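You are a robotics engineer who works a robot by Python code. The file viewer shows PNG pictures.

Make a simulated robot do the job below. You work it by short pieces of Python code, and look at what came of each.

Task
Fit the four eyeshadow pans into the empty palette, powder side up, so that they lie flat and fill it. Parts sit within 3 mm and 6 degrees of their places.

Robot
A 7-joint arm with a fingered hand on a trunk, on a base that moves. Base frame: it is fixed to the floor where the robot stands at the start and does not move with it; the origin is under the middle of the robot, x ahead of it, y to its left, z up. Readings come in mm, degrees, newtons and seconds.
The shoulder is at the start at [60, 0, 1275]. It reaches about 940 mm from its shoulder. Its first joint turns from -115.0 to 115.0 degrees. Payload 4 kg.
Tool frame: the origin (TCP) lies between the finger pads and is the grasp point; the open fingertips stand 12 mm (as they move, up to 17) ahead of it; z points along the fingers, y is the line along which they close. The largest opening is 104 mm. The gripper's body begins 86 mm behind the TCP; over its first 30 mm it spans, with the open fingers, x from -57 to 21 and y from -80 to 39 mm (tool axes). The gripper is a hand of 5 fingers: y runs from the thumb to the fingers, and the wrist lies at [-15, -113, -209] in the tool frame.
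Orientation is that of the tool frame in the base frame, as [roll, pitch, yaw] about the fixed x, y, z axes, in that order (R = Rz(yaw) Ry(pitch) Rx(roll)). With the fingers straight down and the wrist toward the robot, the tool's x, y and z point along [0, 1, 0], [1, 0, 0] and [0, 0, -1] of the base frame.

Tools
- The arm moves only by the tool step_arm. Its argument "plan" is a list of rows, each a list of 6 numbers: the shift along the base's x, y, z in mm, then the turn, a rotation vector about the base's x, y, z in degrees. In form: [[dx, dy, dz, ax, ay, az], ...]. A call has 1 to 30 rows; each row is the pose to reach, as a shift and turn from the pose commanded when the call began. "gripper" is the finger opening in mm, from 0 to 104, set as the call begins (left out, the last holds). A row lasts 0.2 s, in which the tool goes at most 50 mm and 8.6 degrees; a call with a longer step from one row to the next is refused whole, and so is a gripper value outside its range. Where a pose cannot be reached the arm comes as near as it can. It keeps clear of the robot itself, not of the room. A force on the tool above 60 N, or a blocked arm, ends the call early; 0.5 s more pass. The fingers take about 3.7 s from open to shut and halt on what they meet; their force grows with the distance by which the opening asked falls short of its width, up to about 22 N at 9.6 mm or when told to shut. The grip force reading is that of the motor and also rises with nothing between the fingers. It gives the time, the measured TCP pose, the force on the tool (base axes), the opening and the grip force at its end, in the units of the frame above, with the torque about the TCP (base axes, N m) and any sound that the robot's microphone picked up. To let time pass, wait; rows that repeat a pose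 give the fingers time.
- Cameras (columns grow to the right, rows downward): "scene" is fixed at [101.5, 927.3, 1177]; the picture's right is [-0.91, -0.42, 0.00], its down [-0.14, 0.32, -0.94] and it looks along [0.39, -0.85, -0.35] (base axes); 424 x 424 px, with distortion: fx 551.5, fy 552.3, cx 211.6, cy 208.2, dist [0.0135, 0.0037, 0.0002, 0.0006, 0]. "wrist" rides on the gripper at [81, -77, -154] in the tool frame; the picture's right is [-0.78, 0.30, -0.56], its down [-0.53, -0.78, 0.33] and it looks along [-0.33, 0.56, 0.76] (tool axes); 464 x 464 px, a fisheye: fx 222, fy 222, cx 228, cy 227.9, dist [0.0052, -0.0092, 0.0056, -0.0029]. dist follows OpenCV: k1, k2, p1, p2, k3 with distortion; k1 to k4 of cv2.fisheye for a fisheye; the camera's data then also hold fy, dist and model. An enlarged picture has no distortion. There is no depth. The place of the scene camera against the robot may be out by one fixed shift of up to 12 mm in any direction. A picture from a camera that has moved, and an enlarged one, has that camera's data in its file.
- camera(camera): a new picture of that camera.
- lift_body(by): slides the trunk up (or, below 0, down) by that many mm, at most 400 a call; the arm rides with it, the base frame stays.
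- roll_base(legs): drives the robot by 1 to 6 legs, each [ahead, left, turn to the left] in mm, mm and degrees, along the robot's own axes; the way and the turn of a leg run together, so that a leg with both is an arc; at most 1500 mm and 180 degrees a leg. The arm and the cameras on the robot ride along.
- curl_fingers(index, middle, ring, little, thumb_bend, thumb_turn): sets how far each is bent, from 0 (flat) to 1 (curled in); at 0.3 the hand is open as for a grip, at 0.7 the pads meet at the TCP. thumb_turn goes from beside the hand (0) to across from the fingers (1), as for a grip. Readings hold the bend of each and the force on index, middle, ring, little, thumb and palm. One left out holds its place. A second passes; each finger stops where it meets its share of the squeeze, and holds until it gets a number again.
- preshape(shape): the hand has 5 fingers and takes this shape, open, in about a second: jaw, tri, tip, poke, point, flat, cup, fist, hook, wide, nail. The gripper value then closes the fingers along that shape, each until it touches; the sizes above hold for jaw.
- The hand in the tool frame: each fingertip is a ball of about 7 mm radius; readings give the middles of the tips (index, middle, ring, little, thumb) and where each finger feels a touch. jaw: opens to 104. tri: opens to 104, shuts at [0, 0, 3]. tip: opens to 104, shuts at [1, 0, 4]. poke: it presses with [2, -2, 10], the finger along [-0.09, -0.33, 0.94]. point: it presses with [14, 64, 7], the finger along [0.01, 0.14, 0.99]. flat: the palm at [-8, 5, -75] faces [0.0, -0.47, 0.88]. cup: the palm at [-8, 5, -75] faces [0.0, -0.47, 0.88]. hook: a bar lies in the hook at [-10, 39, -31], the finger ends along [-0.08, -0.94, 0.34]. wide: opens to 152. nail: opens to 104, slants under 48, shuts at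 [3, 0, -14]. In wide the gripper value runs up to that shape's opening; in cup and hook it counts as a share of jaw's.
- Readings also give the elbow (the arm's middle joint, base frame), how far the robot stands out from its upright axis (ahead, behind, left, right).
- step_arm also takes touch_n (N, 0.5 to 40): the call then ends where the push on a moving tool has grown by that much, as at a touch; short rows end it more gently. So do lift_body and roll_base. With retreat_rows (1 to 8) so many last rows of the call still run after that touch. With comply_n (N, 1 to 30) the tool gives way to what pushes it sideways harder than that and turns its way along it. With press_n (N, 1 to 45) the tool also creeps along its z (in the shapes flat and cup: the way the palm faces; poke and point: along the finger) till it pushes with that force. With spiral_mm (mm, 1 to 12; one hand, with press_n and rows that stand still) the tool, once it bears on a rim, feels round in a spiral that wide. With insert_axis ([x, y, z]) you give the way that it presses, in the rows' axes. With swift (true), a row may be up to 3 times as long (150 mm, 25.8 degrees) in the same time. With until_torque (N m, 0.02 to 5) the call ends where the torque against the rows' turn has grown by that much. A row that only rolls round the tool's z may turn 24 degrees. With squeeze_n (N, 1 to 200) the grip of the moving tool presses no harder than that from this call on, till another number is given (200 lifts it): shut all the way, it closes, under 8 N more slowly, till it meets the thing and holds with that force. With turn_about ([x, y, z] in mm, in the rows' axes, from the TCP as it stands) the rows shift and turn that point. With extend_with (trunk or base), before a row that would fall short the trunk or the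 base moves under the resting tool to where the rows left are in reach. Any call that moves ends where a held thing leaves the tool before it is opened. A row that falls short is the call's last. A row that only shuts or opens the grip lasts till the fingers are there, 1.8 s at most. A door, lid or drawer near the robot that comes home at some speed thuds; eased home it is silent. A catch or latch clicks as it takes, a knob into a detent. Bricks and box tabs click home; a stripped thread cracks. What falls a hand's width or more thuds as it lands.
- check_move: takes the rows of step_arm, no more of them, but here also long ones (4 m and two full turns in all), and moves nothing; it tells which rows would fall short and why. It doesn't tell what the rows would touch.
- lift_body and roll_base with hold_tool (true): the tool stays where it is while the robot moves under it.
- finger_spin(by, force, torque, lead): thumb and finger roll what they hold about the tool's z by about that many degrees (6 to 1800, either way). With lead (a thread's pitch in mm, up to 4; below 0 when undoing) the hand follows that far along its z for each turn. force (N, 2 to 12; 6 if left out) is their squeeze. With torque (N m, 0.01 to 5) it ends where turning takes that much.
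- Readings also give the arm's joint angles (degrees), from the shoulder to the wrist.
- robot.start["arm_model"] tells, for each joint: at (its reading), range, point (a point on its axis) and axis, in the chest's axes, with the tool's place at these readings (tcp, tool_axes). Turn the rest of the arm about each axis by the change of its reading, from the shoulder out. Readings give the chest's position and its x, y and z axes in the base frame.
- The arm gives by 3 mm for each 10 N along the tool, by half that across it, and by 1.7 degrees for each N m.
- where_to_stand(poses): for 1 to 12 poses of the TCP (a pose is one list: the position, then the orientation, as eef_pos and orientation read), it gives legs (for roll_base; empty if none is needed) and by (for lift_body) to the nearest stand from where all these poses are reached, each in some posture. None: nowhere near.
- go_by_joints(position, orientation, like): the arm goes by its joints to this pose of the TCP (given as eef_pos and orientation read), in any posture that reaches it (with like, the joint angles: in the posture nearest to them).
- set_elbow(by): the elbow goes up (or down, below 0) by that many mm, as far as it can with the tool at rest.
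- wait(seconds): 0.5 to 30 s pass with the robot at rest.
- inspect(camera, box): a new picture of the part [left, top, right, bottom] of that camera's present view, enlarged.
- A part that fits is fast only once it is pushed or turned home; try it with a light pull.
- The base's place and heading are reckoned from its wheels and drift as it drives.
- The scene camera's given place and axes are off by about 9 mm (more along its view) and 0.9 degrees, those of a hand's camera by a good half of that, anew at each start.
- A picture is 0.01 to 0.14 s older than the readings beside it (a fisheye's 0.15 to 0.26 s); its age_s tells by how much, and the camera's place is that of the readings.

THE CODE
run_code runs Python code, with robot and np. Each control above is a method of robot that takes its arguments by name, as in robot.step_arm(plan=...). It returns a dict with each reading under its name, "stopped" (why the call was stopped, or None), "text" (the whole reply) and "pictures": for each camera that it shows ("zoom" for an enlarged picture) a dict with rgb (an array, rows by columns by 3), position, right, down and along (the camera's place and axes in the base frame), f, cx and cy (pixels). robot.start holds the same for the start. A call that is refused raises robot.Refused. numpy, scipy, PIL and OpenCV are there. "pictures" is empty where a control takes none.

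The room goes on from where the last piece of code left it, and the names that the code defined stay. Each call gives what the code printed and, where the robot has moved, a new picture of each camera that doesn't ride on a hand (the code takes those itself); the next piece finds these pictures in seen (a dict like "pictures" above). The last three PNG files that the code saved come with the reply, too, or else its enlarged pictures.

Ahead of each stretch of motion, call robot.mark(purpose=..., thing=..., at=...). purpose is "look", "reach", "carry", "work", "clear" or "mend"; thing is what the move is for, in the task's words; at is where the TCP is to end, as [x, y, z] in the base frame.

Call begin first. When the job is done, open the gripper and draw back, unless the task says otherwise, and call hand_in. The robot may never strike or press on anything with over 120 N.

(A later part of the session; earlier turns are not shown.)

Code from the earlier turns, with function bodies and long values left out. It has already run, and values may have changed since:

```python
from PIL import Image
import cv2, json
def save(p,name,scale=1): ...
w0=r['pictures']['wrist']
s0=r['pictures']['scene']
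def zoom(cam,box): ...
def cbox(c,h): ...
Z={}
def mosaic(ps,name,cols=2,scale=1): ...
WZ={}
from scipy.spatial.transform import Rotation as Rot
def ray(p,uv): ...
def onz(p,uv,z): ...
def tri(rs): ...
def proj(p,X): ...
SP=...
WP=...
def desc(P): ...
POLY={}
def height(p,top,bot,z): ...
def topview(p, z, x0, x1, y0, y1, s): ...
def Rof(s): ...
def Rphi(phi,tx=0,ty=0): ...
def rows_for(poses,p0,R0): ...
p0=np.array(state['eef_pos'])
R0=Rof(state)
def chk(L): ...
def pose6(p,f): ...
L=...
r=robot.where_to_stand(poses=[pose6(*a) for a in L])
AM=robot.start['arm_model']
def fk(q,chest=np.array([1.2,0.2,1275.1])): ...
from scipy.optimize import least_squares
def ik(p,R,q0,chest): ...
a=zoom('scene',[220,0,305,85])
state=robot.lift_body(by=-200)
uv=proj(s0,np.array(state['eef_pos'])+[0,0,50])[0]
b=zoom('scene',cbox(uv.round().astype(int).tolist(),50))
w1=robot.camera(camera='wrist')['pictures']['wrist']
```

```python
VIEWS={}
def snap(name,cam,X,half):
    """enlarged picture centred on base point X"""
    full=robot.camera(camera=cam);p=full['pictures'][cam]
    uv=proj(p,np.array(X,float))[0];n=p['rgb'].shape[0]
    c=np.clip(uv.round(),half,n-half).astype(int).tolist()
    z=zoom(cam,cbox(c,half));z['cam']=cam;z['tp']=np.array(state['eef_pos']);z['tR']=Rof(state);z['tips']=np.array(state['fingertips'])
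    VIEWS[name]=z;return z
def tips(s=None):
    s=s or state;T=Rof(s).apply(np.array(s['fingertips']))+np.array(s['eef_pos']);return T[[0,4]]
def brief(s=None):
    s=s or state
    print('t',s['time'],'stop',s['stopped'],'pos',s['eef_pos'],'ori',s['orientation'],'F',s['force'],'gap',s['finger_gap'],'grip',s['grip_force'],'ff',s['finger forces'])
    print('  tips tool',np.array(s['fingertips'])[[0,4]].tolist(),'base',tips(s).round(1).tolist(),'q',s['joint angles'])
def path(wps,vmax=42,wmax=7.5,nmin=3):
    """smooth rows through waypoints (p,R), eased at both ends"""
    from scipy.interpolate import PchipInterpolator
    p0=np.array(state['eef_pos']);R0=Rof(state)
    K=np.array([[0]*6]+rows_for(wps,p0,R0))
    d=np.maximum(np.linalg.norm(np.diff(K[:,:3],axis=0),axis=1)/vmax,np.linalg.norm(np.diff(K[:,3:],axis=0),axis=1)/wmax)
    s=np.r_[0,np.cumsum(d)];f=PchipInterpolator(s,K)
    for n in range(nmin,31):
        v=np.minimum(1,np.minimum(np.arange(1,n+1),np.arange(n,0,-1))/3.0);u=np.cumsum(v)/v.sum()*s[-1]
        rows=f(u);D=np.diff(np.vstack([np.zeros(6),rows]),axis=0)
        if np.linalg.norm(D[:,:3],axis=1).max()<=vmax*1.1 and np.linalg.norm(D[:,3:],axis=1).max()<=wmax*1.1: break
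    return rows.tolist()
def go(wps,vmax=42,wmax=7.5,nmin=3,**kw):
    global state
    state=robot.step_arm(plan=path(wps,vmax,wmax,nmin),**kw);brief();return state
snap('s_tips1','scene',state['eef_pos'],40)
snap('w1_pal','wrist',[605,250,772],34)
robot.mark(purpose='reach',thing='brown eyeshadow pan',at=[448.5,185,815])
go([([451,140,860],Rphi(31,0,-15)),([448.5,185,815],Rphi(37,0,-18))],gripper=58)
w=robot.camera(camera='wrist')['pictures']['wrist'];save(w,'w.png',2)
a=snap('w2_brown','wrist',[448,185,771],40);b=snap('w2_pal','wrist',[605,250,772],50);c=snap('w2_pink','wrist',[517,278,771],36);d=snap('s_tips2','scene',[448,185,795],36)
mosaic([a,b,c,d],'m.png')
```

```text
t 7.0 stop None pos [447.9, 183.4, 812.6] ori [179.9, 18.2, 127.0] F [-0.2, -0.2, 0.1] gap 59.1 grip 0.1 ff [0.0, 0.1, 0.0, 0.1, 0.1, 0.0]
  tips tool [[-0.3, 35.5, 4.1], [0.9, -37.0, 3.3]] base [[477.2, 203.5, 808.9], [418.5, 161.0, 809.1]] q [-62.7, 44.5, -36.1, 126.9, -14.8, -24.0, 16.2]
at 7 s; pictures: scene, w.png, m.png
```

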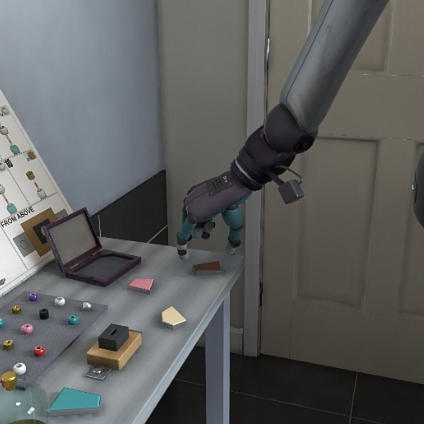

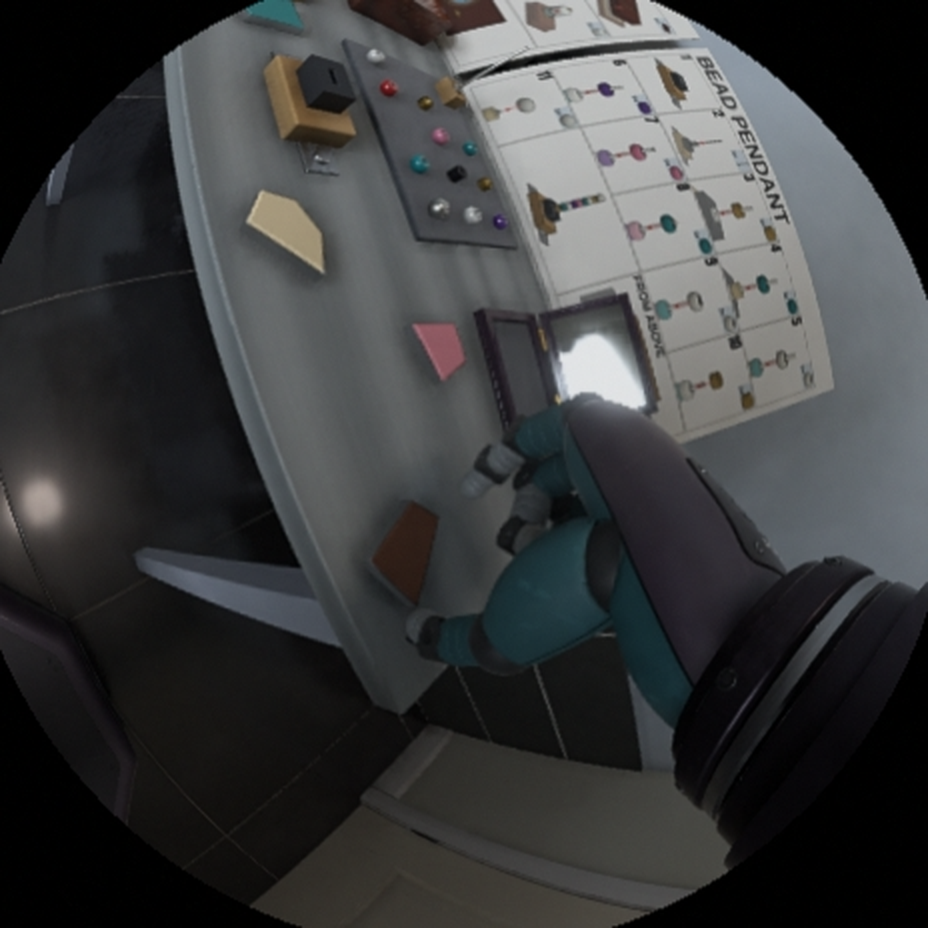

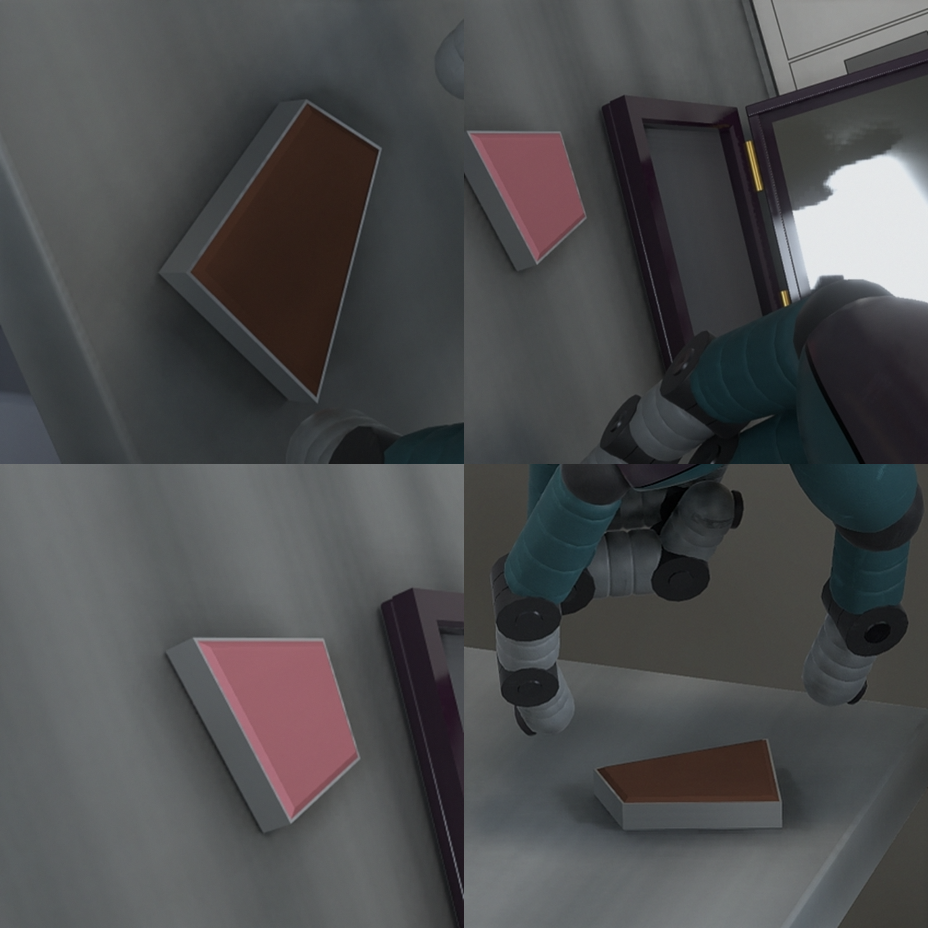

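```python
r=robot.camera(camera='wrist');print(r.keys(),r['text'])
for p,s in ((w0,robot.start),(w,state)):
    R=Rof(s).inv();print(R.apply(p['position']-np.array(s['eef_pos'])),R.apply(np.array([p['right'],p['down'],p['along']])).round(4).tolist())
a=snap('w2_cream','wrist',[428,345,771],30);b=snap('w2_tips','wrist',tips().mean(0),56)
mosaic([a,b,VIEWS['w1_pal']],'m.png')
mosaic([VIEWS['s_tips1'],VIEWS['s_tips2']],'m2.png')
for k in ['s_tips1','s_tips2','w2_tips']:
    v=VIEWS[k];print(k,proj(v,v['tR'].apply(v['tips'][[0,4]])+v['tp']))
```

```text
dict_keys(['stopped', 'text', 'taken', 'pictures']) taken
[  81.33  -75.33 -153.47] [[-0.7763, 0.2943, -0.5573], [-0.5334, -0.7779, 0.3324], [-0.3357, 0.5554, 0.7608]]
[  81.91  -75.05 -154.01] [[-0.7767, 0.2964, -0.5557], [-0.5348, -0.7766, 0.3331], [-0.3329, 0.556, 0.7616]]
s_tips1 [[ 69.14 199.83]
 [364.15 231.5 ]]
s_tips2 [[ 85.24 171.27]
 [342.47 149.25]]
w2_tips [[279.8   85.97]
 [179.09 372.06]]
at 7 s; pictures: m.png, m2.png
```

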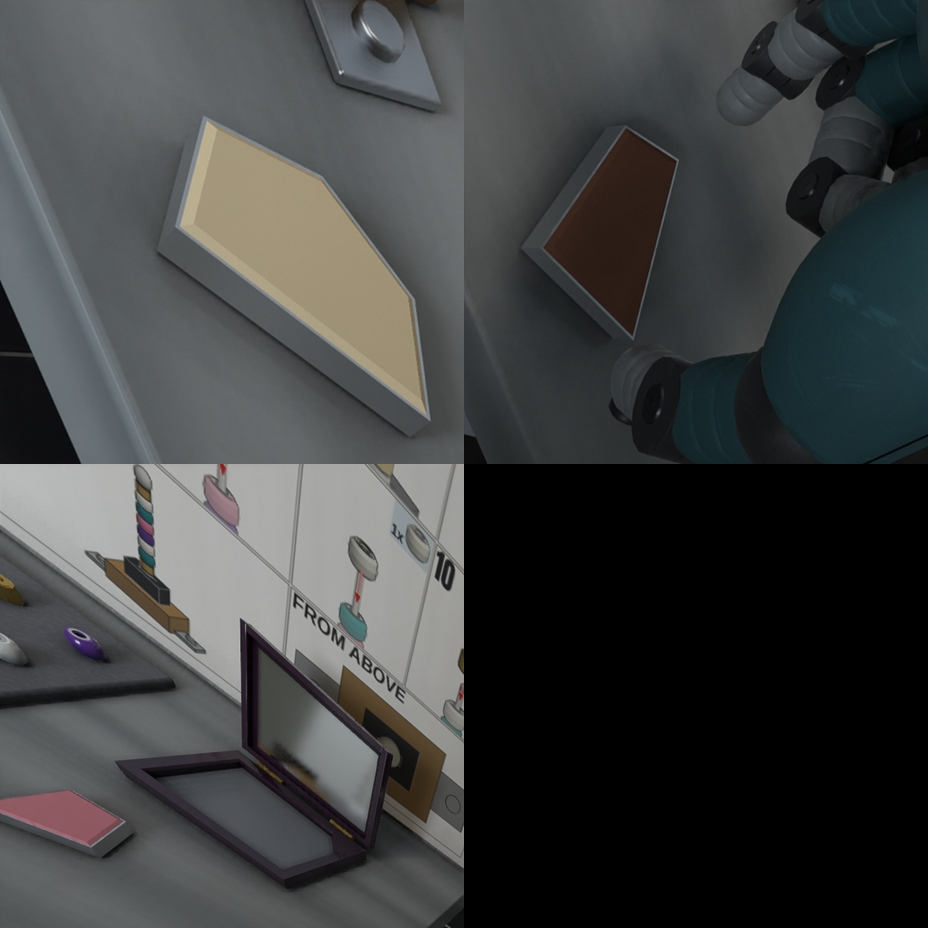

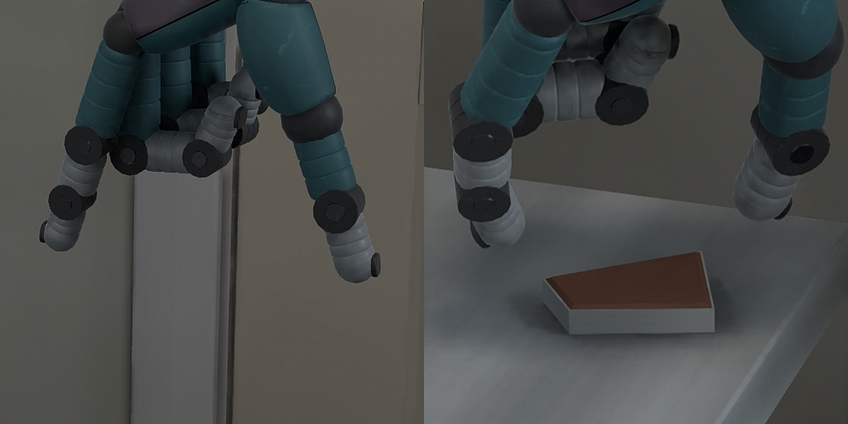

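```python
for k in Z: Z[k]['cam']='scene';VIEWS['s_'+k]=Z[k]
for k in WZ: WZ[k]['cam']='wrist';VIEWS['w0_'+k]=WZ[k]
v=zoom('scene',[220,0,305,85]);v.update(cam='scene',tp=np.array(robot.start['eef_pos']),tR=Rof(robot.start),tips=np.array(robot.start['fingertips']));VIEWS['s_tips0']=v
OBS=[]  # view, point, uv, sigma
def add(view,pre,d,s=1.2):
    for k,uv in (d.items() if isinstance(d,dict) else enumerate(d)): OBS.append((view,f'{pre}{k}',uv,s))
for k in ['brown','pink','cream','teal']: add('s_'+k,k,SP[k])
add('s_brown','brown',{'1b':(125,269),'2b':(333,268)});add('s_pink','pink',{'1b':(287,293)});add('s_cream','cream',{'3b':(206,317)});add('s_teal','teal',{'2b':(372,352)})
add('s_pal','pal',dict(zip(['oA','oB','oC','oD','A','B','C','D','E'],SP['pal'])),1.5)
add('w0_brown','brown',WP['brown']);add('w0_pink','pink',WP['pink'])
add('w0_pal','pal',{'oB':(180,288),'oC':(315,369),'oD':(385,322),'B':(200,290),'C':(313,358),'D':(357,330)},1.5)
add('w2_brown','brown',{0:(382,149),1:(305,99),2:(187,273),3:(318,403),'1b':(279,103),'2b':(159,273),'3b':(290,400)})
add('w2_pink','pink',{0:(325,174),1:(195,174),2:(290,359),3:(361,294),'1b':(166,188),'2b':(263,369)})
add('w2_cream','cream',{0:(431,419),1:(414,298),2:(323,177),3:(204,117),4:(176,227),'4b':(158,252),'0b':(412,436)})
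add('w2_pal','pal',{'oB':(161,96),'oA':(273,108),'B':(177,119),'A':(265,125)},1.5)
add('w1_pal','pal',{'oB':(116,297),'oC':(285,416),'B':(139,303),'C':(287,404)},1.5)
TOBS=[('s_tips0',0,(59,285),2),('s_tips0',4,(356,289),2),('s_tips1',0,(61,234),2),('s_tips1',4,(354,262),2),('s_tips2',0,(79,226),2),('s_tips2',4,(336,196),2),('w2_tips',0,(276,102),2),('w2_tips',4,(180,390),4)]
def corr(p,d,e=None):
    q=dict(p);A=np.array([p['right'],p['down'],p['along']]).T
    d=np.array(d)+(0 if e is None else e)
    q['position']=np.array(p['position'])+A@d[:3];A2=A@Rot.from_rotvec(d[3:],degrees=True).as_matrix()
    q['right'],q['down'],q['along']=A2.T;return q
def bundle(verbose=True):
    global CAL,PTS
    names=sorted({o[1].rstrip('b') for o in OBS});grp=sorted({o[0].split('_')[0] for o in OBS if o[0][0]=='w'})
    x0=[0.]*12+[763,7.5,9]
    for n in names:
        o=[o for o in OBS if o[1]==n][0];x0+=list(onz(VIEWS[o[0]],o[2],771)[:2])
    x0+=[0.]*6*len(grp);x0=np.array(x0);g0=15+2*len(names)
    def P(x,n):
        i=names.index(n.rstrip('b'));z=x[12]+(0 if n.endswith('b') else x[14] if n.startswith('pal') else x[13]);return np.r_[x[15+2*i:17+2*i],z]
    def C(x,v,noise=True):
        if VIEWS[v]['cam']=='scene': return corr(VIEWS[v],x[:6])
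        g=v.split('_')[0]
        return corr(VIEWS[v],x[6:12],x[g0+6*grp.index(g):][:6] if noise else None)
    def f(x):
        cs={v:C(x,v) for v in {o[0] for o in OBS}}
        r=[(proj(cs[v],P(x,n))[0]-uv)/s for v,n,uv,s in OBS]
        for v,i,uv,s in TOBS:
            V=VIEWS[v];r.append((proj(C(x,v,False),V['tR'].apply(V['tips'][i])+V['tp'])[0]-uv)/s)
        return np.r_[np.ravel(r),x[:3]/10,x[3:6]/0.8,x[6:9]/4,x[9:12]/0.5,x[g0:]/np.tile([.5,.5,.5,.12,.12,.12],len(grp))]
    s=least_squares(f,x0,loss='soft_l1',f_scale=2);x=s.x;sd=np.sqrt(np.diag(np.linalg.inv(s.jac.T@s.jac)))
    CAL=dict(scene=x[:6],wrist=x[6:12],zt=x[12],hp=x[13],hpal=x[14]);PTS={n:P(x,n) for n in names}
    print(CAL,'\nsd',sd[:17],'rms',np.sqrt(np.mean(s.fun**2)))
    print({g:x[g0+6*i:][:6].round(2).tolist() for i,g in enumerate(grp)})
    for o,r in zip(OBS+TOBS,s.fun[:2*(len(OBS)+len(TOBS))].reshape(-1,2)):
        if np.abs(r).max()>1.5: print(o,r*o[3])
    for k,n in [('brown',4),('pink',4),('cream',5),('teal',4)]:
        POLY[k]=np.array([PTS[k+str(i)] for i in range(n)]);print(k);desc(POLY[k])
    desc([PTS['pal'+k] for k in ['oA','oB','oC','oD']]);desc([PTS['pal'+k] for k in 'ABCDE'])
bundle()
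```

```text
{'scene': array([-4.29, -5.89, 10.49,  0.44,  0.41,  0.42]), 'wrist': array([ 1.66, -4.31, -4.5 ,  0.01, -0.36, -0.06]), 'zt': np.float64(780.31403959574), 'hp': np.float64(7.04427225890107), 'hpal': np.float64(9.436951482859849)} 
sd [2.57 1.73 1.99 0.1  0.15 0.07 0.57 0.87 0.92 0.18 0.12 0.12 0.62 0.1  0.28 0.63 0.8 ] rms 0.6240266534140341
{'w0': [0.11, 0.19, -0.12, -0.05, -0.02, -0.03], 'w1': [-0.17, -0.19, -0.2, 0.05, -0.07, 0.03], 'w2': [-0.16, 0.27, 0.14, -0.07, 0.01, -0.02]}
('s_pal', 'palC', (369, 196), 1.5) [-0.25 -3.54]
('w2_pal', 'palA', (265, 125), 1.5) [ 2.47 -0.36]
('w1_pal', 'palC', (287, 404), 1.5) [-3.71 -0.7 ]
('s_tips2', 0, (79, 226), 2) [-1.15 -4.24]
brown
 pts [[471.4, 190.8], [456.0, 206.0], [420.5, 189.6], [438.0, 157.3]]
 len [21.62 39.12 36.77 47.3 ]  dir [ 135.38 -155.13  -61.47   45.21]  ang [ 89.83 110.51  86.34  73.32]  area 1229
pink
 pts [[530.9, 291.5], [492.0, 292.0], [504.3, 257.0], [532.1, 267.0]]
 len [38.86 37.09 29.61 24.48]  dir [179.25 -70.7   19.82  92.94]  ang [ 93.69  69.95  89.48 106.88]  area 1024
cream
 pts [[441.5, 318.7], [445.8, 341.3], [434.0, 360.2], [414.8, 364.2], [403.9, 344.5]]
 len [23.01 22.25 19.59 22.49 45.59]  dir [  79.3   122.03  168.29 -118.98  -34.43]  ang [ 66.27 137.26 133.74 107.27  95.46]  area 1067
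teal
 pts [[466.3, 523.7], [459.1, 561.2], [412.2, 535.3], [421.1, 518.4]]
 len [38.18 53.57 19.08 45.59]  dir [ 100.88 -151.15  -62.38    6.64]  ang [ 85.76  72.03  91.23 110.99]  area 1379
 pts [[641.1, 297.8], [565.0, 300.9], [560.9, 200.7], [636.6, 198.3]]
 len [ 76.13 100.31  75.72  99.53]  dir [177.66 -92.36  -1.76  87.41]  ang [89.75 90.01 89.4  90.84]  area 7586
 pts [[633.5, 291.8], [571.5, 294.1], [569.3, 208.4], [613.1, 206.2], [630.8, 222.1]]
 len [62.1  85.79 43.77 23.82 69.73]  dir [177.83 -91.41  -2.83  41.87  87.77]  ang [ 89.95  89.24  91.42 135.3  134.1 ]  area 5153
at 7 s; pictures: 053_zoom.png
```

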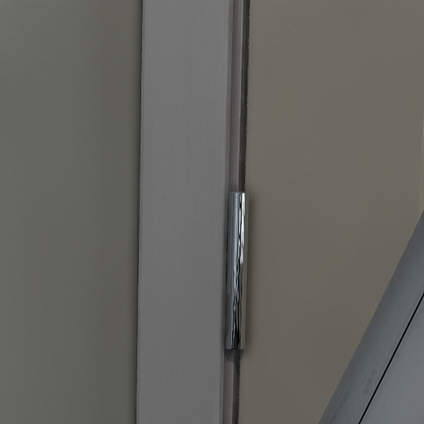

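```python
PIN=np.array([0.4,-0.2,3.8])
def tcp_for(P,R): return np.array(P,float)-R.apply(PIN)
def cal(v): return corr(v,CAL[v['cam']])
R=Rphi(36.3,0,-18);T=tcp_for([446.5,185.9,789.2],R);print(T)
robot.mark(purpose='reach',thing='brown eyeshadow pan',at=T.tolist())
go([(T,R)],vmax=6,touch_n=3)
def overlay(v,polys=(),pts=(),scale=2):
    im=cv2.resize(v['rgb'].astype(np.uint8),None,fx=scale,fy=scale,interpolation=cv2.INTER_CUBIC);c=cal(v)
    im=np.clip(255*(im/255.)**0.75,0,255).astype(np.uint8)
    for P in polys:
        uv=((proj(c,P)+.5)*scale-.5)*16;cv2.polylines(im,[uv.round().astype(np.int32)],True,(0,255,0),1,cv2.LINE_AA,4)
    for P in pts:
        uv=((proj(c,P)[0]+.5)*scale-.5);cv2.drawMarker(im,tuple(uv.round().astype(int).tolist()),(255,0,0),cv2.MARKER_CROSS,12,1)
    return im
a=snap('w3_brown','wrist',[446.5,186,787],56);b=snap('s3_brown','scene',[446.5,186,792],34)
Image.fromarray(overlay(a,[POLY['brown']],tips())).save('a.png');Image.fromarray(overlay(b,[POLY['brown']],tips())).save('b.png')
```

```text
[446.19 186.66 792.94]
t 8.9 stop None pos [444.8, 188.3, 794.4] ori [179.9, 17.7, 126.2] F [-0.4, -0.6, 0.3] gap 59.1 grip 0.0 ff [0.1, 0.0, 0.0, 0.0, 0.0, 0.0]
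  tips tool [[-0.3, 35.5, 4.1], [0.9, -37.0, 3.3]] base [[474.3, 208.0, 790.6], [415.0, 166.3, 790.9]] q [-62.8, 48.2, -35.1, 126.1, -12.3, -25.9, 16.9]
at 9 s; pictures: scene, a.png, b.png
```

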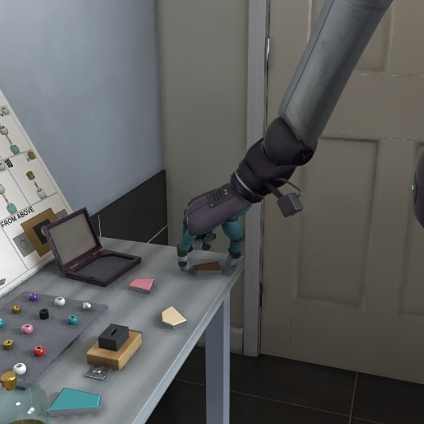

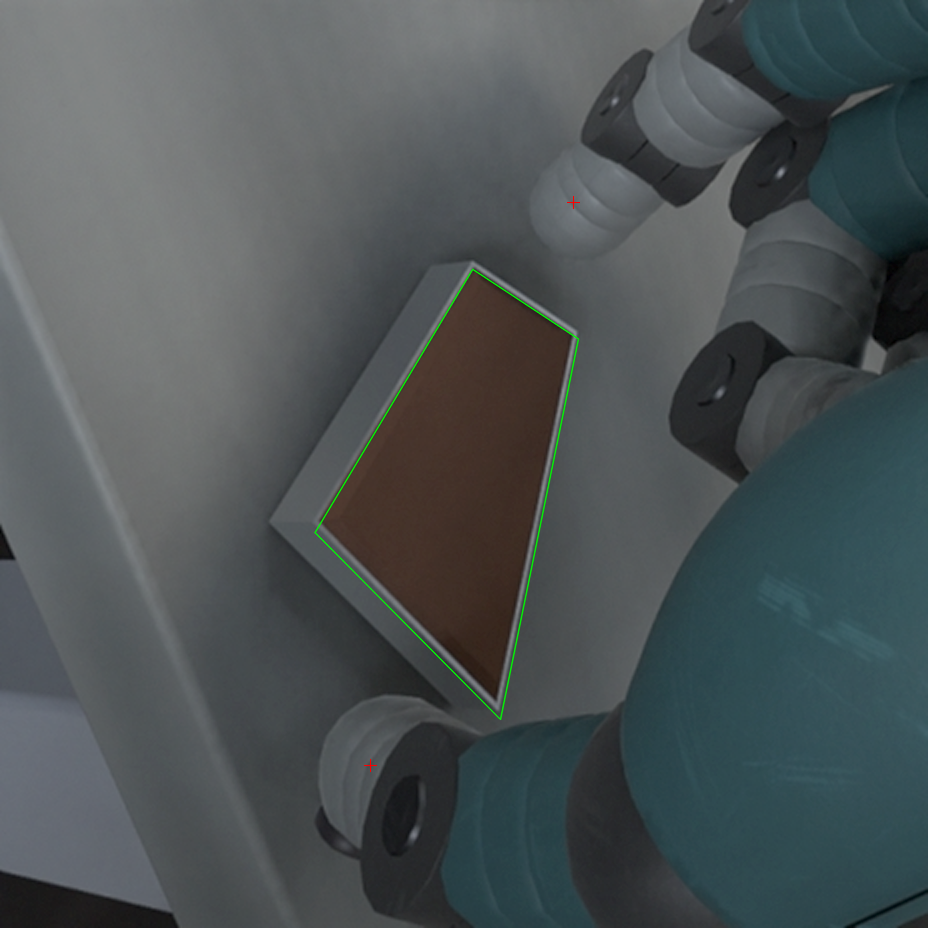

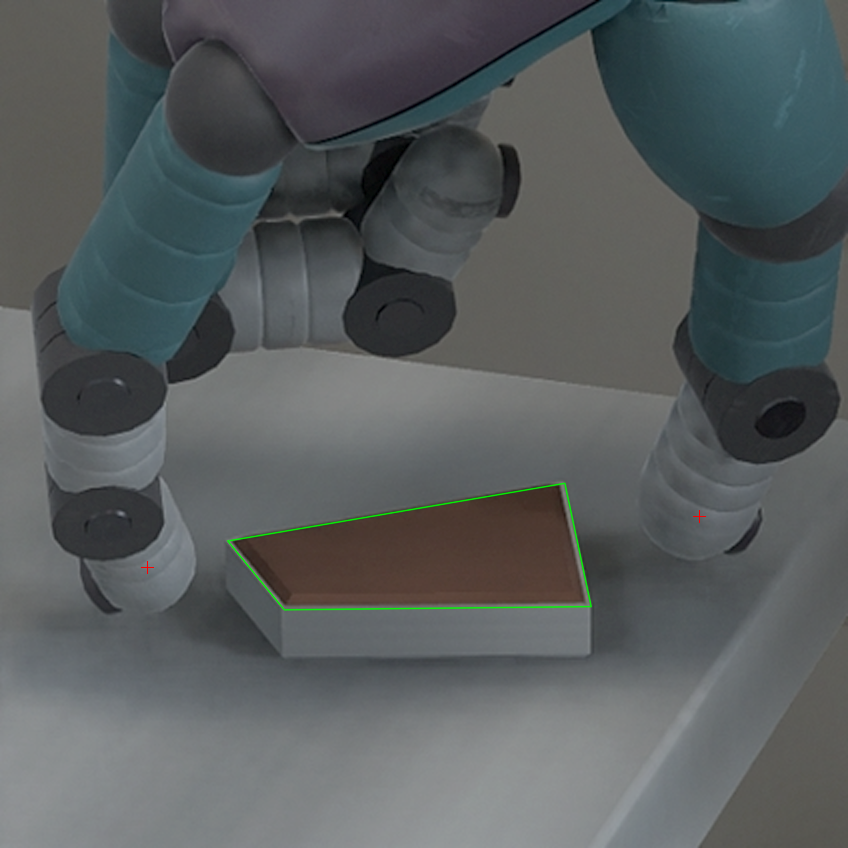

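```python
state=robot.step_arm(plan=[[1.0,-1.2,-1.6,0,0,0]]*6,gripper=0,squeeze_n=6);brief();print(state['text'])
def look(tag,X,polys=(),hw=50,hs=32):
    a=snap('w'+tag,'wrist',X,hw);b=snap('s'+tag,'scene',np.array(X)-[0,0,10],hs)
    Image.fromarray(overlay(a,polys,tips())).save('a.png');Image.fromarray(overlay(b,polys,tips())).save('b.png');return a,b
look('4_brown',[446.5,186,787],[POLY['brown']]);
```

```text
t 10.8 stop None pos [446.4, 185.7, 793.2] ori [180.0, 17.7, 126.0] F [-0.2, -0.5, 2.7] gap 38.1 grip 4.9 ff [5.1, 0.0, 0.0, 0.0, 4.9, 0.0]
  tips tool [[-0.5, 23.6, 4.3], [0.0, -28.0, 3.3]] base [[466.5, 198.1, 789.3], [424.3, 168.4, 790.1]] q [-62.6, 48.4, -35.0, 126.0, -12.3, -25.9, 16.9]
time: 10.8
eef_pos: [446.4, 185.7, 793.2]
orientation: [180.0, 17.7, 126.0]
force: [-0.2, -0.5, 2.7]
mean force: [0.01, 0.35, 1.05]
wrist_torque: [-0.04, -0.02, 0.0]
finger_gap: 38.1
grip_force: 4.9
shape: tip
bend: [0.56, 0.98, 0.99, 1.0, 0.55, 1.0]
finger forces: [5.1, 0.0, 0.0, 0.0, 4.9, 0.0]
fingertips: [[-0.5, 23.6, 4.3], [-9.5, -4.8, -54.6], [-25.0, -7.1, -61.1], [-35.3, -6.8, -66.9], [0.0, -28.0, 3.3]]
touch: [[0.5, 19.9, 5.9], -, -, -, [-0.4, -22.5, 5.8]]
joint angles: [-62.6, 48.4, -35.0, 126.0, -12.3, -25.9, 16.9]
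elbow: [181.1, 229.0, 1307.0]
joints allow a turn about the tool's z of: [220.0, -340.0]
trunk travel left (down, up): [-655.0, 335.0]
robot x, y, heading: [-1.1, -3.2, 0.1]
stands out: [485.0, 276.0, 312.0, 276.0]
chest position: [0.3, 0.4, 1076.4]
chest axes: [[1.0, 0.0, -0.0009], [0.0, 1.0, -0.0017], [0.0009, 0.0017, 1.0]]
at 11 s; pictures: scene, a.png, b.png
```

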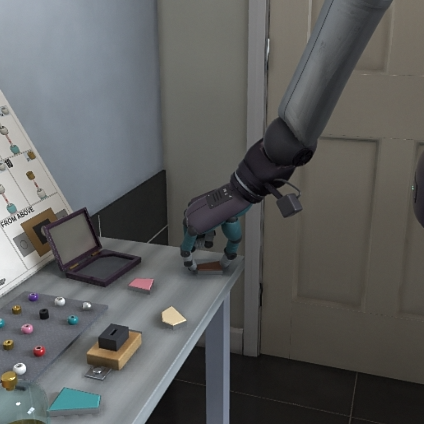

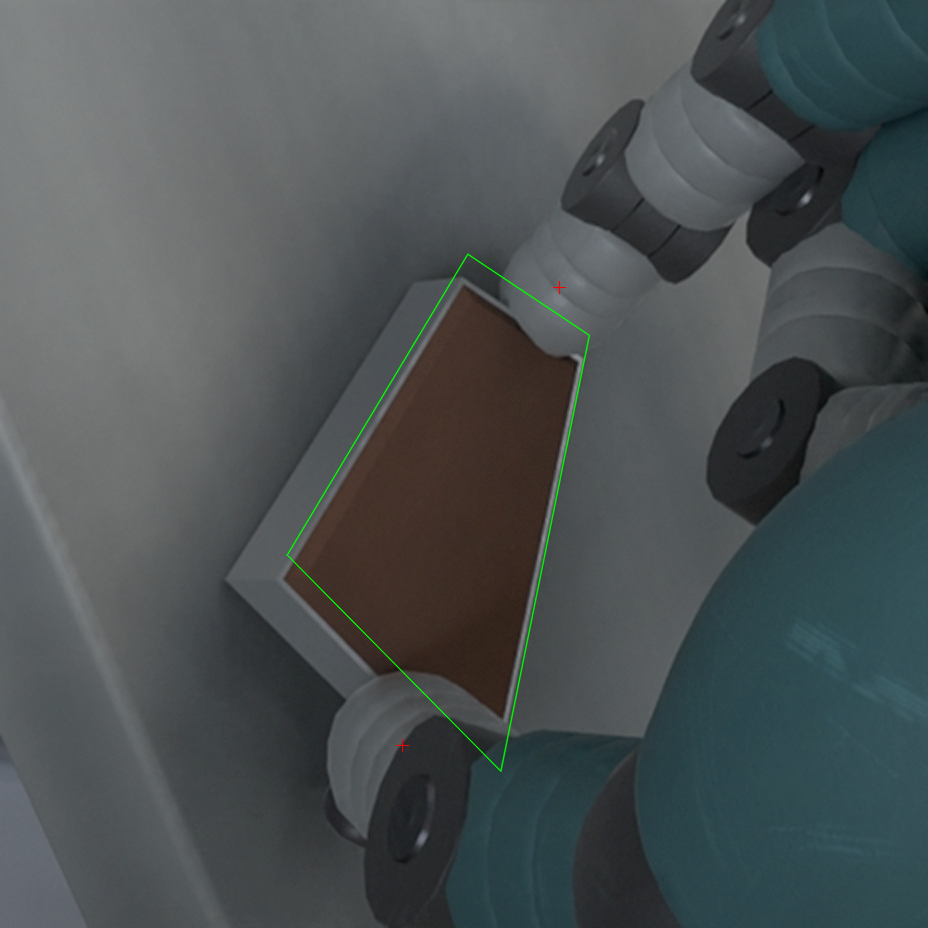

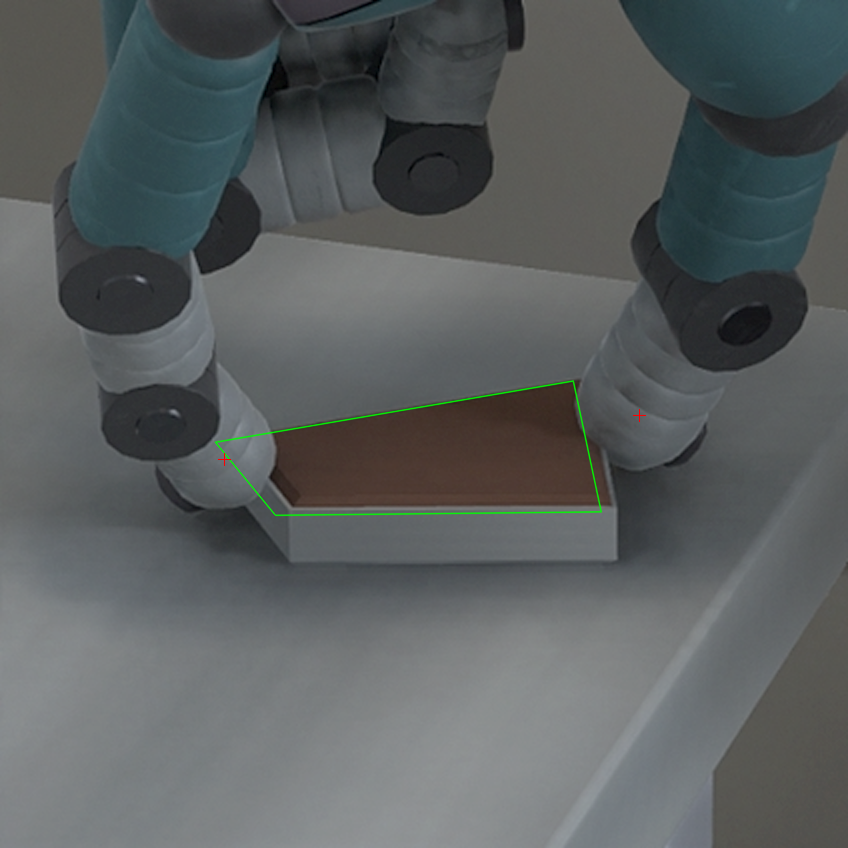

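```python
robot.mark(purpose='carry',thing='brown eyeshadow pan',at=[617,269,800])
state=robot.step_arm(plan=[[0,0,z,0,0,0] for z in (3,9,16,22)]);brief();print(state['touch'])
look('5_brown',[445.5,185,809],[POLY['brown']+[-1.8,-1.3,22]]);
```

```text
t 12.0 stop stopped in row 4: the held thing left the tool; the commanded pose is now the measured one pos [446.9, 186.4, 812.0] ori [180.0, 17.7, 126.0] F [0.1, 1.1, 0.0] gap 18.8 grip 0.1 ff [0.1, 0.1, 0.0, 0.0, 0.0, 0.0]
  tips tool [[0.3, 14.6, 3.5], [0.0, -19.3, 2.8]] base [[459.2, 194.4, 808.6], [431.8, 174.4, 809.3]] q [-62.8, 44.2, -35.7, 126.7, -13.8, -23.0, 16.2]
Traceback (most recent call last):
  File "code14", line 2, in <module>
    state=robot.step_arm(plan=[[0,0,z,0,0,0] for z in (3,9,16,22)]);brief();print(state['touch'])
                                                                                  ~~~~~^^^^^^^^^
KeyError: 'touch'
at 12 s; pictures: scene
```

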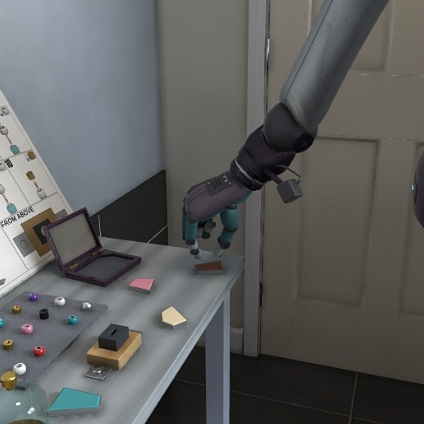

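```python
look('5_brown',[445.5,185,790],[POLY['brown']]);
```

```text
at 13 s; pictures: a.png, b.png
```

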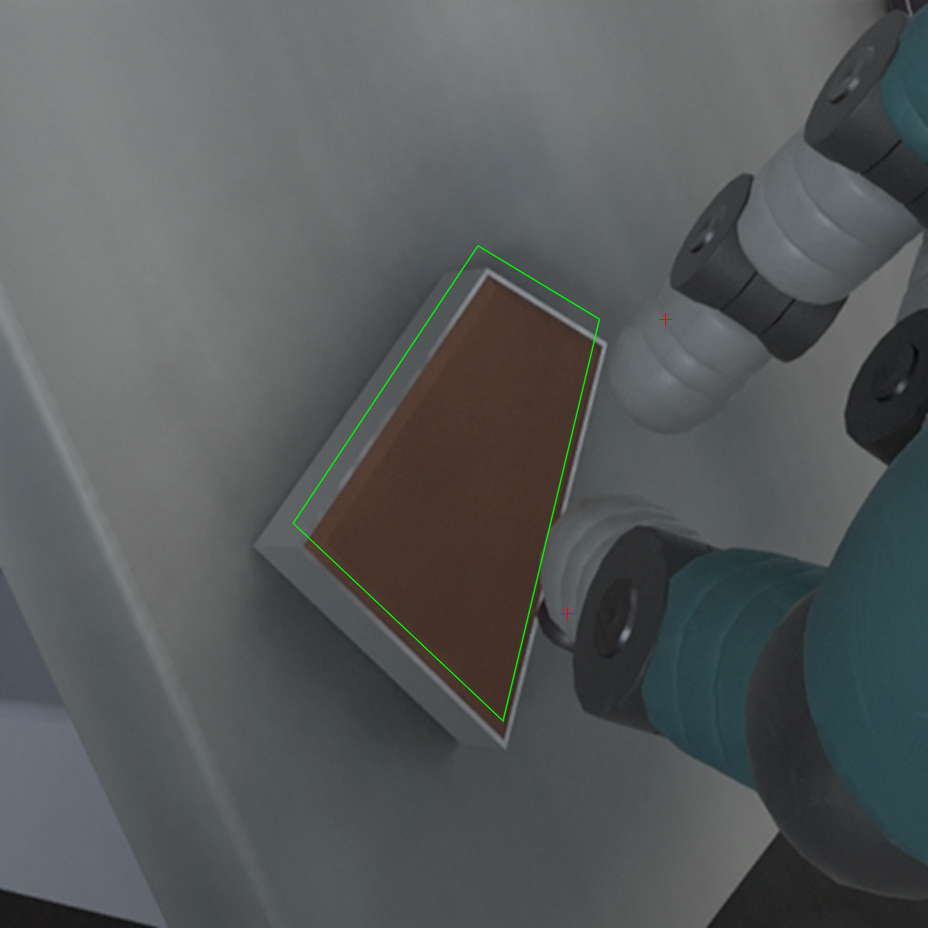

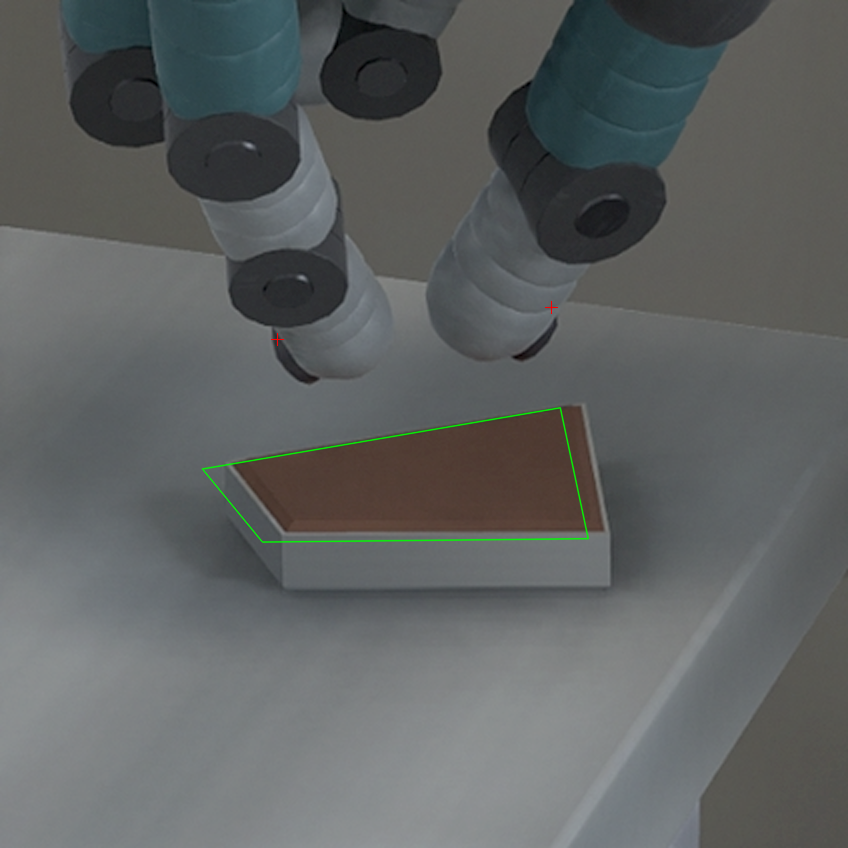

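```python
def centroid(P):
    P=np.array(P)[:,:2];Q=np.roll(P,-1,0);c=P[:,0]*Q[:,1]-P[:,1]*Q[:,0];return ((P+Q)*c[:,None]).sum(0)/(3*c.sum())
SH={k:POLY[k][:,:2]-centroid(POLY[k]) for k in POLY}
def model(k,x,lab=None):
    """x = cx,cy,z(top rim),roll,pitch,yaw"""
    Rm=Rot.from_rotvec([x[3],x[4],0],degrees=True)*Rot.from_euler('z',x[5],degrees=True)
    if lab is None: return Rm.apply(np.c_[SH[k],np.zeros(len(SH[k]))])+x[:3]
    lab=str(lab);return Rm.apply(np.r_[SH[k][int(lab[0])],-CAL['hp'] if lab.endswith('b') else 0])+x[:3]
def h(uv,s=2): return (np.array(uv,float)+.5)/s-.5
def fitpan(k,obs,x0,flat=None,s=2):
    def full(y): return np.array(y) if flat is None else np.array([y[0],y[1],flat,0,0,y[2]])
    def f(y):
        x=full(y);return np.ravel([proj(cal(VIEWS[v]),model(k,x,l))[0]-h(uv,s) for v,d in obs.items() for l,uv in d.items()])
    r=least_squares(f,np.array(x0,float) if flat is None else [x0[0],x0[1],x0[5]]);x=full(r.x);print(k,'pose',x,'res',r.fun.round(1));return x
xb=fitpan('brown',{'s5_brown':{0:(226,462),1:(283,534),2:(609,533),3:(584,404)},'w5_brown':{0:(607,343),1:(487,268),2:(300,545),3:(506,748)}},[445,184,787.3,0,0,0])
Pb=model('brown',xb);G=Pb.mean(0);print(G)
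PIN=np.array([-0.2,-1.5,3.8])
R=Rphi(36.3+xb[5],0,-18);T=tcp_for([G[0],G[1],785.5],R);print(T)
robot.mark(purpose='mend',thing='brown eyeshadow pan',at=T.tolist())
p0=np.array(state['eef_pos']);R0=Rof(state)
rows=rows_for([(np.r_[T[:2],z],R) for z in [811,810,809,808,807,806,805,804,803,801,798,795,793.5,792.3,791.2,790.2,789.3]],p0,R0)
state=robot.step_arm(plan=rows,gripper=55,touch_n=3);brief()
look('6_brown',[444,184,787],[Pb]);
```

```text
brown pose [443.87 182.03 787.87   0.31   0.32  -0.93] res [-2.4 -2.  -2.1 -2.1 -2.5 -2.5 -1.8 -2.3 -2.5  0.8 -2.4  0.8 -3.   1.3 -2.6  0.5]
[445.13 183.47 787.88]
[445.57 185.45 789.05]
t 16.8 stop stopped in row 17: the force on the tool changed by as much as was asked; the commanded pose now lies on the row's line, as far along as the tool got pos [445.5, 185.1, 794.0] ori [-179.8, 17.8, 125.6] F [-0.5, 0.8, 0.3] gap 54.5 grip 0.2 ff [0.0, 0.0, 0.1, 0.1, 0.0, 0.0]
  tips tool [[0.5, 34.9, 3.9], [0.6, -36.2, 3.1]] base [[474.3, 204.8, 790.0], [416.3, 163.7, 791.0]] q [-62.6, 48.4, -34.9, 126.1, -11.4, -25.8, 16.6]
at 17 s; pictures: scene, a.png, b.png
```

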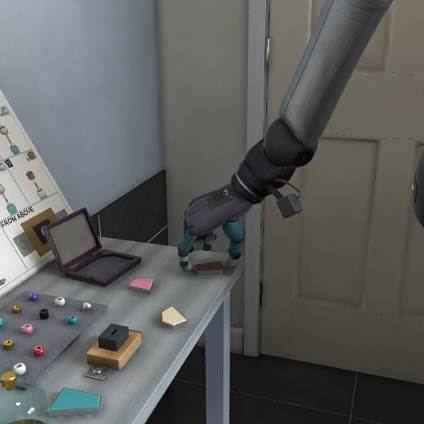

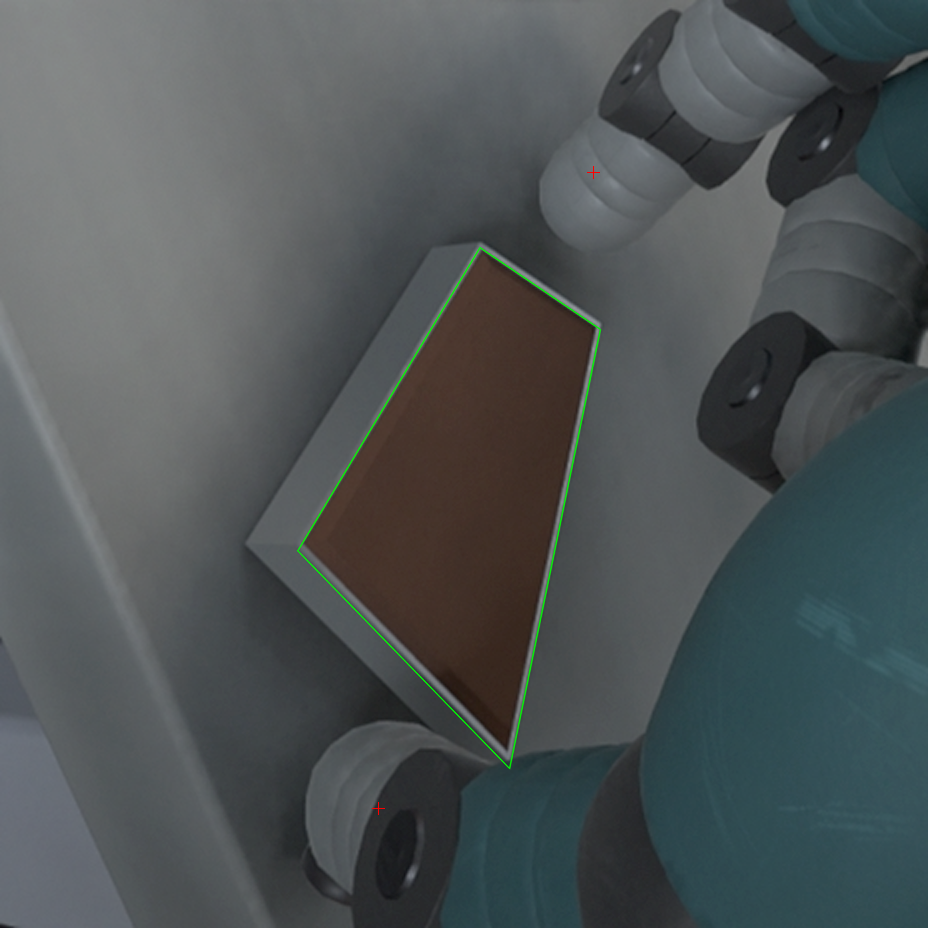

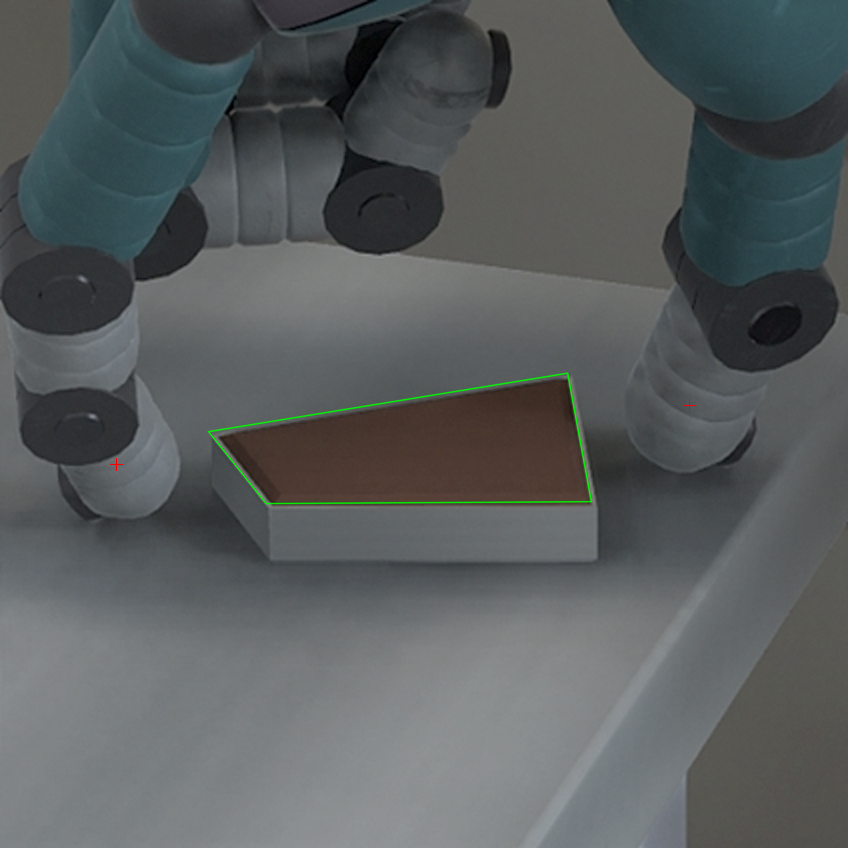

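```python
state=robot.step_arm(plan=[[0,0,0,0,0,0]]*4,press_n=5);brief();print(state.get('touch'),state.get('mean force'))
state=robot.step_arm(plan=[[0,0,0,0,0,0]]*5,gripper=0,squeeze_n=5,press_n=5);brief();print(state.get('touch'),state.get('mean force'))
look('7_brown',[444,184,787],[Pb]);
```

```text
t 18.2 stop None pos [445.9, 185.1, 794.0] ori [179.9, 17.7, 125.5] F [-0.6, 0.6, 5.3] gap 55.1 grip 0.1 ff [3.2, 0.0, 0.2, 0.0, 2.4, 0.1]
  tips tool [[0.5, 34.9, 3.9], [0.6, -36.2, 3.1]] base [[474.7, 204.8, 790.2], [416.7, 163.8, 790.8]] q [-62.6, 48.6, -34.9, 126.1, -11.2, -26.1, 16.5]
[[3.0, 37.2, 12.1], None, None, None, [3.4, -40.4, 12.2]] [-0.51, 0.57, 5.09]
t 20.9 stop None pos [446.3, 183.6, 793.4] ori [179.9, 17.6, 125.5] F [0.6, 0.4, 4.9] gap 36.0 grip 5.5 ff [7.6, 0.1, 0.0, 0.0, 5.2, 0.1]
  tips tool [[-1.5, 26.1, 3.9], [-0.6, -27.9, 2.9]] base [[469.1, 196.6, 790.2], [424.4, 166.2, 790.8]] q [-62.5, 48.6, -34.9, 126.1, -11.3, -26.1, 16.5]
[[0.5, 24.0, 8.3], None, None, None, [-0.2, -24.1, 5.7]] [0.07, 0.5, 4.88]
at 21 s; pictures: scene, a.png, b.png
```

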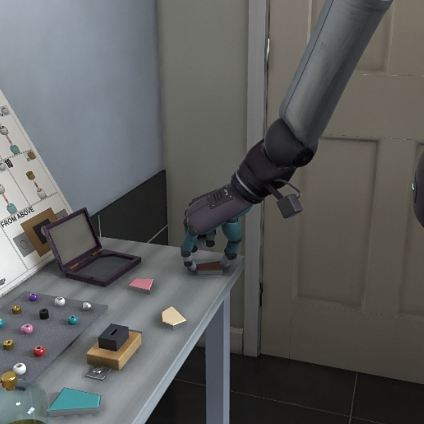

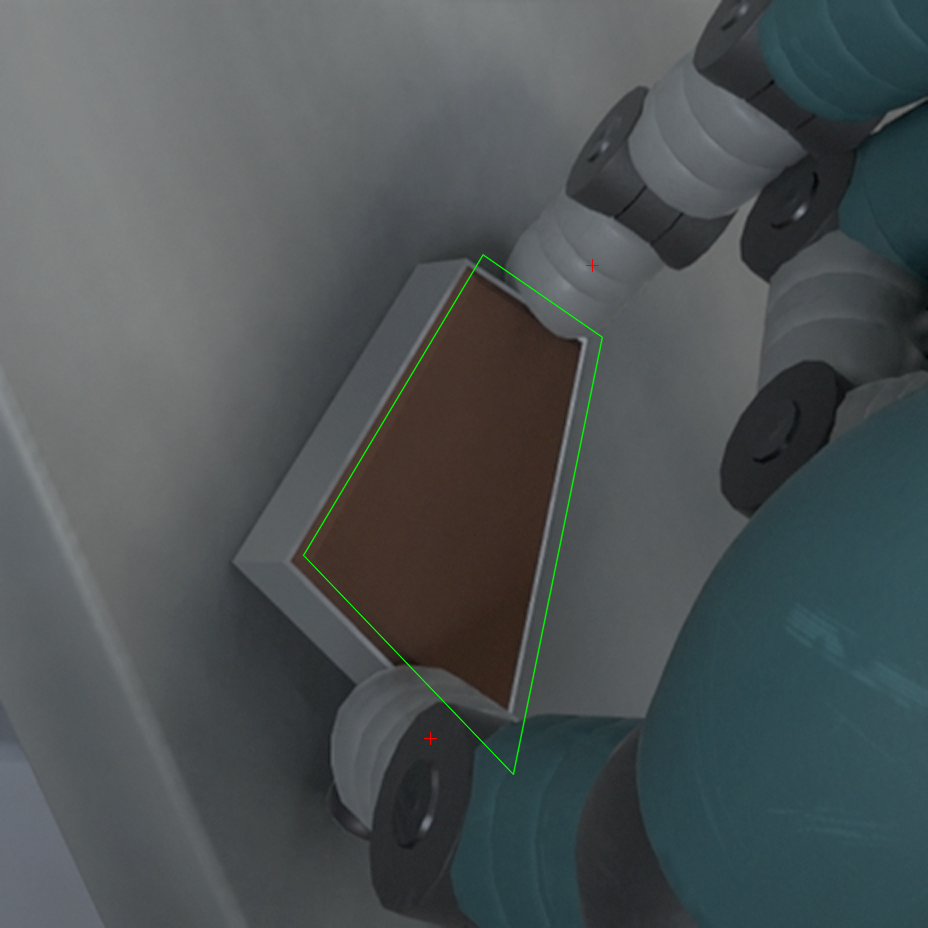

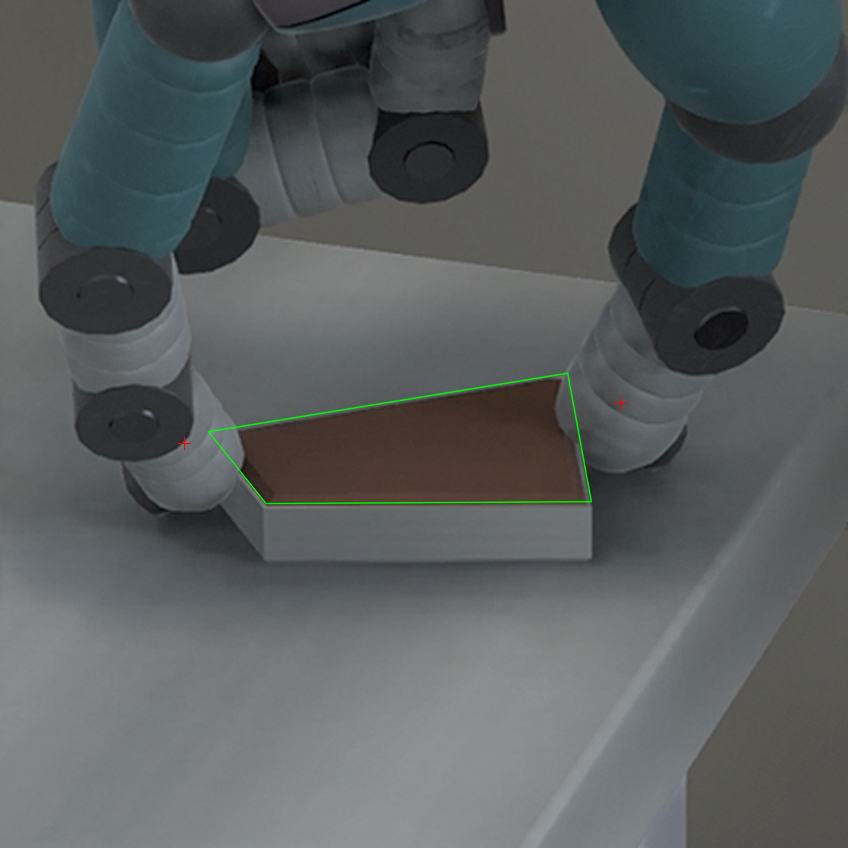

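```python
robot.mark(purpose='carry',thing='brown eyeshadow pan',at=[617,269,800])
state=robot.step_arm(plan=[[0,0,z,0,0,0] for z in (0,0,0,0.5,1.5,3,5,7)],gripper=0,squeeze_n=2);brief();print(state.get('touch'),state.get('mean force'))
look('8_brown',[444,184,790],[Pb]);
```

```text
t 23.1 stop None pos [446.3, 184.4, 797.0] ori [-179.9, 17.7, 125.6] F [1.6, 0.1, 2.0] gap 34.0 grip 2.1 ff [1.3, 0.0, 0.1, 0.0, 0.9, 0.0]
  tips tool [[0.0, 23.8, 4.1], [-0.6, -26.4, 3.2]] base [[466.4, 197.2, 793.1], [425.7, 167.8, 794.2]] q [-62.5, 47.3, -35.0, 126.3, -11.9, -25.0, 16.3]
[[0.0, 18.8, 4.6], None, None, None, [0.9, -23.0, 8.5]] None
at 23 s; pictures: scene, a.png, b.png
```

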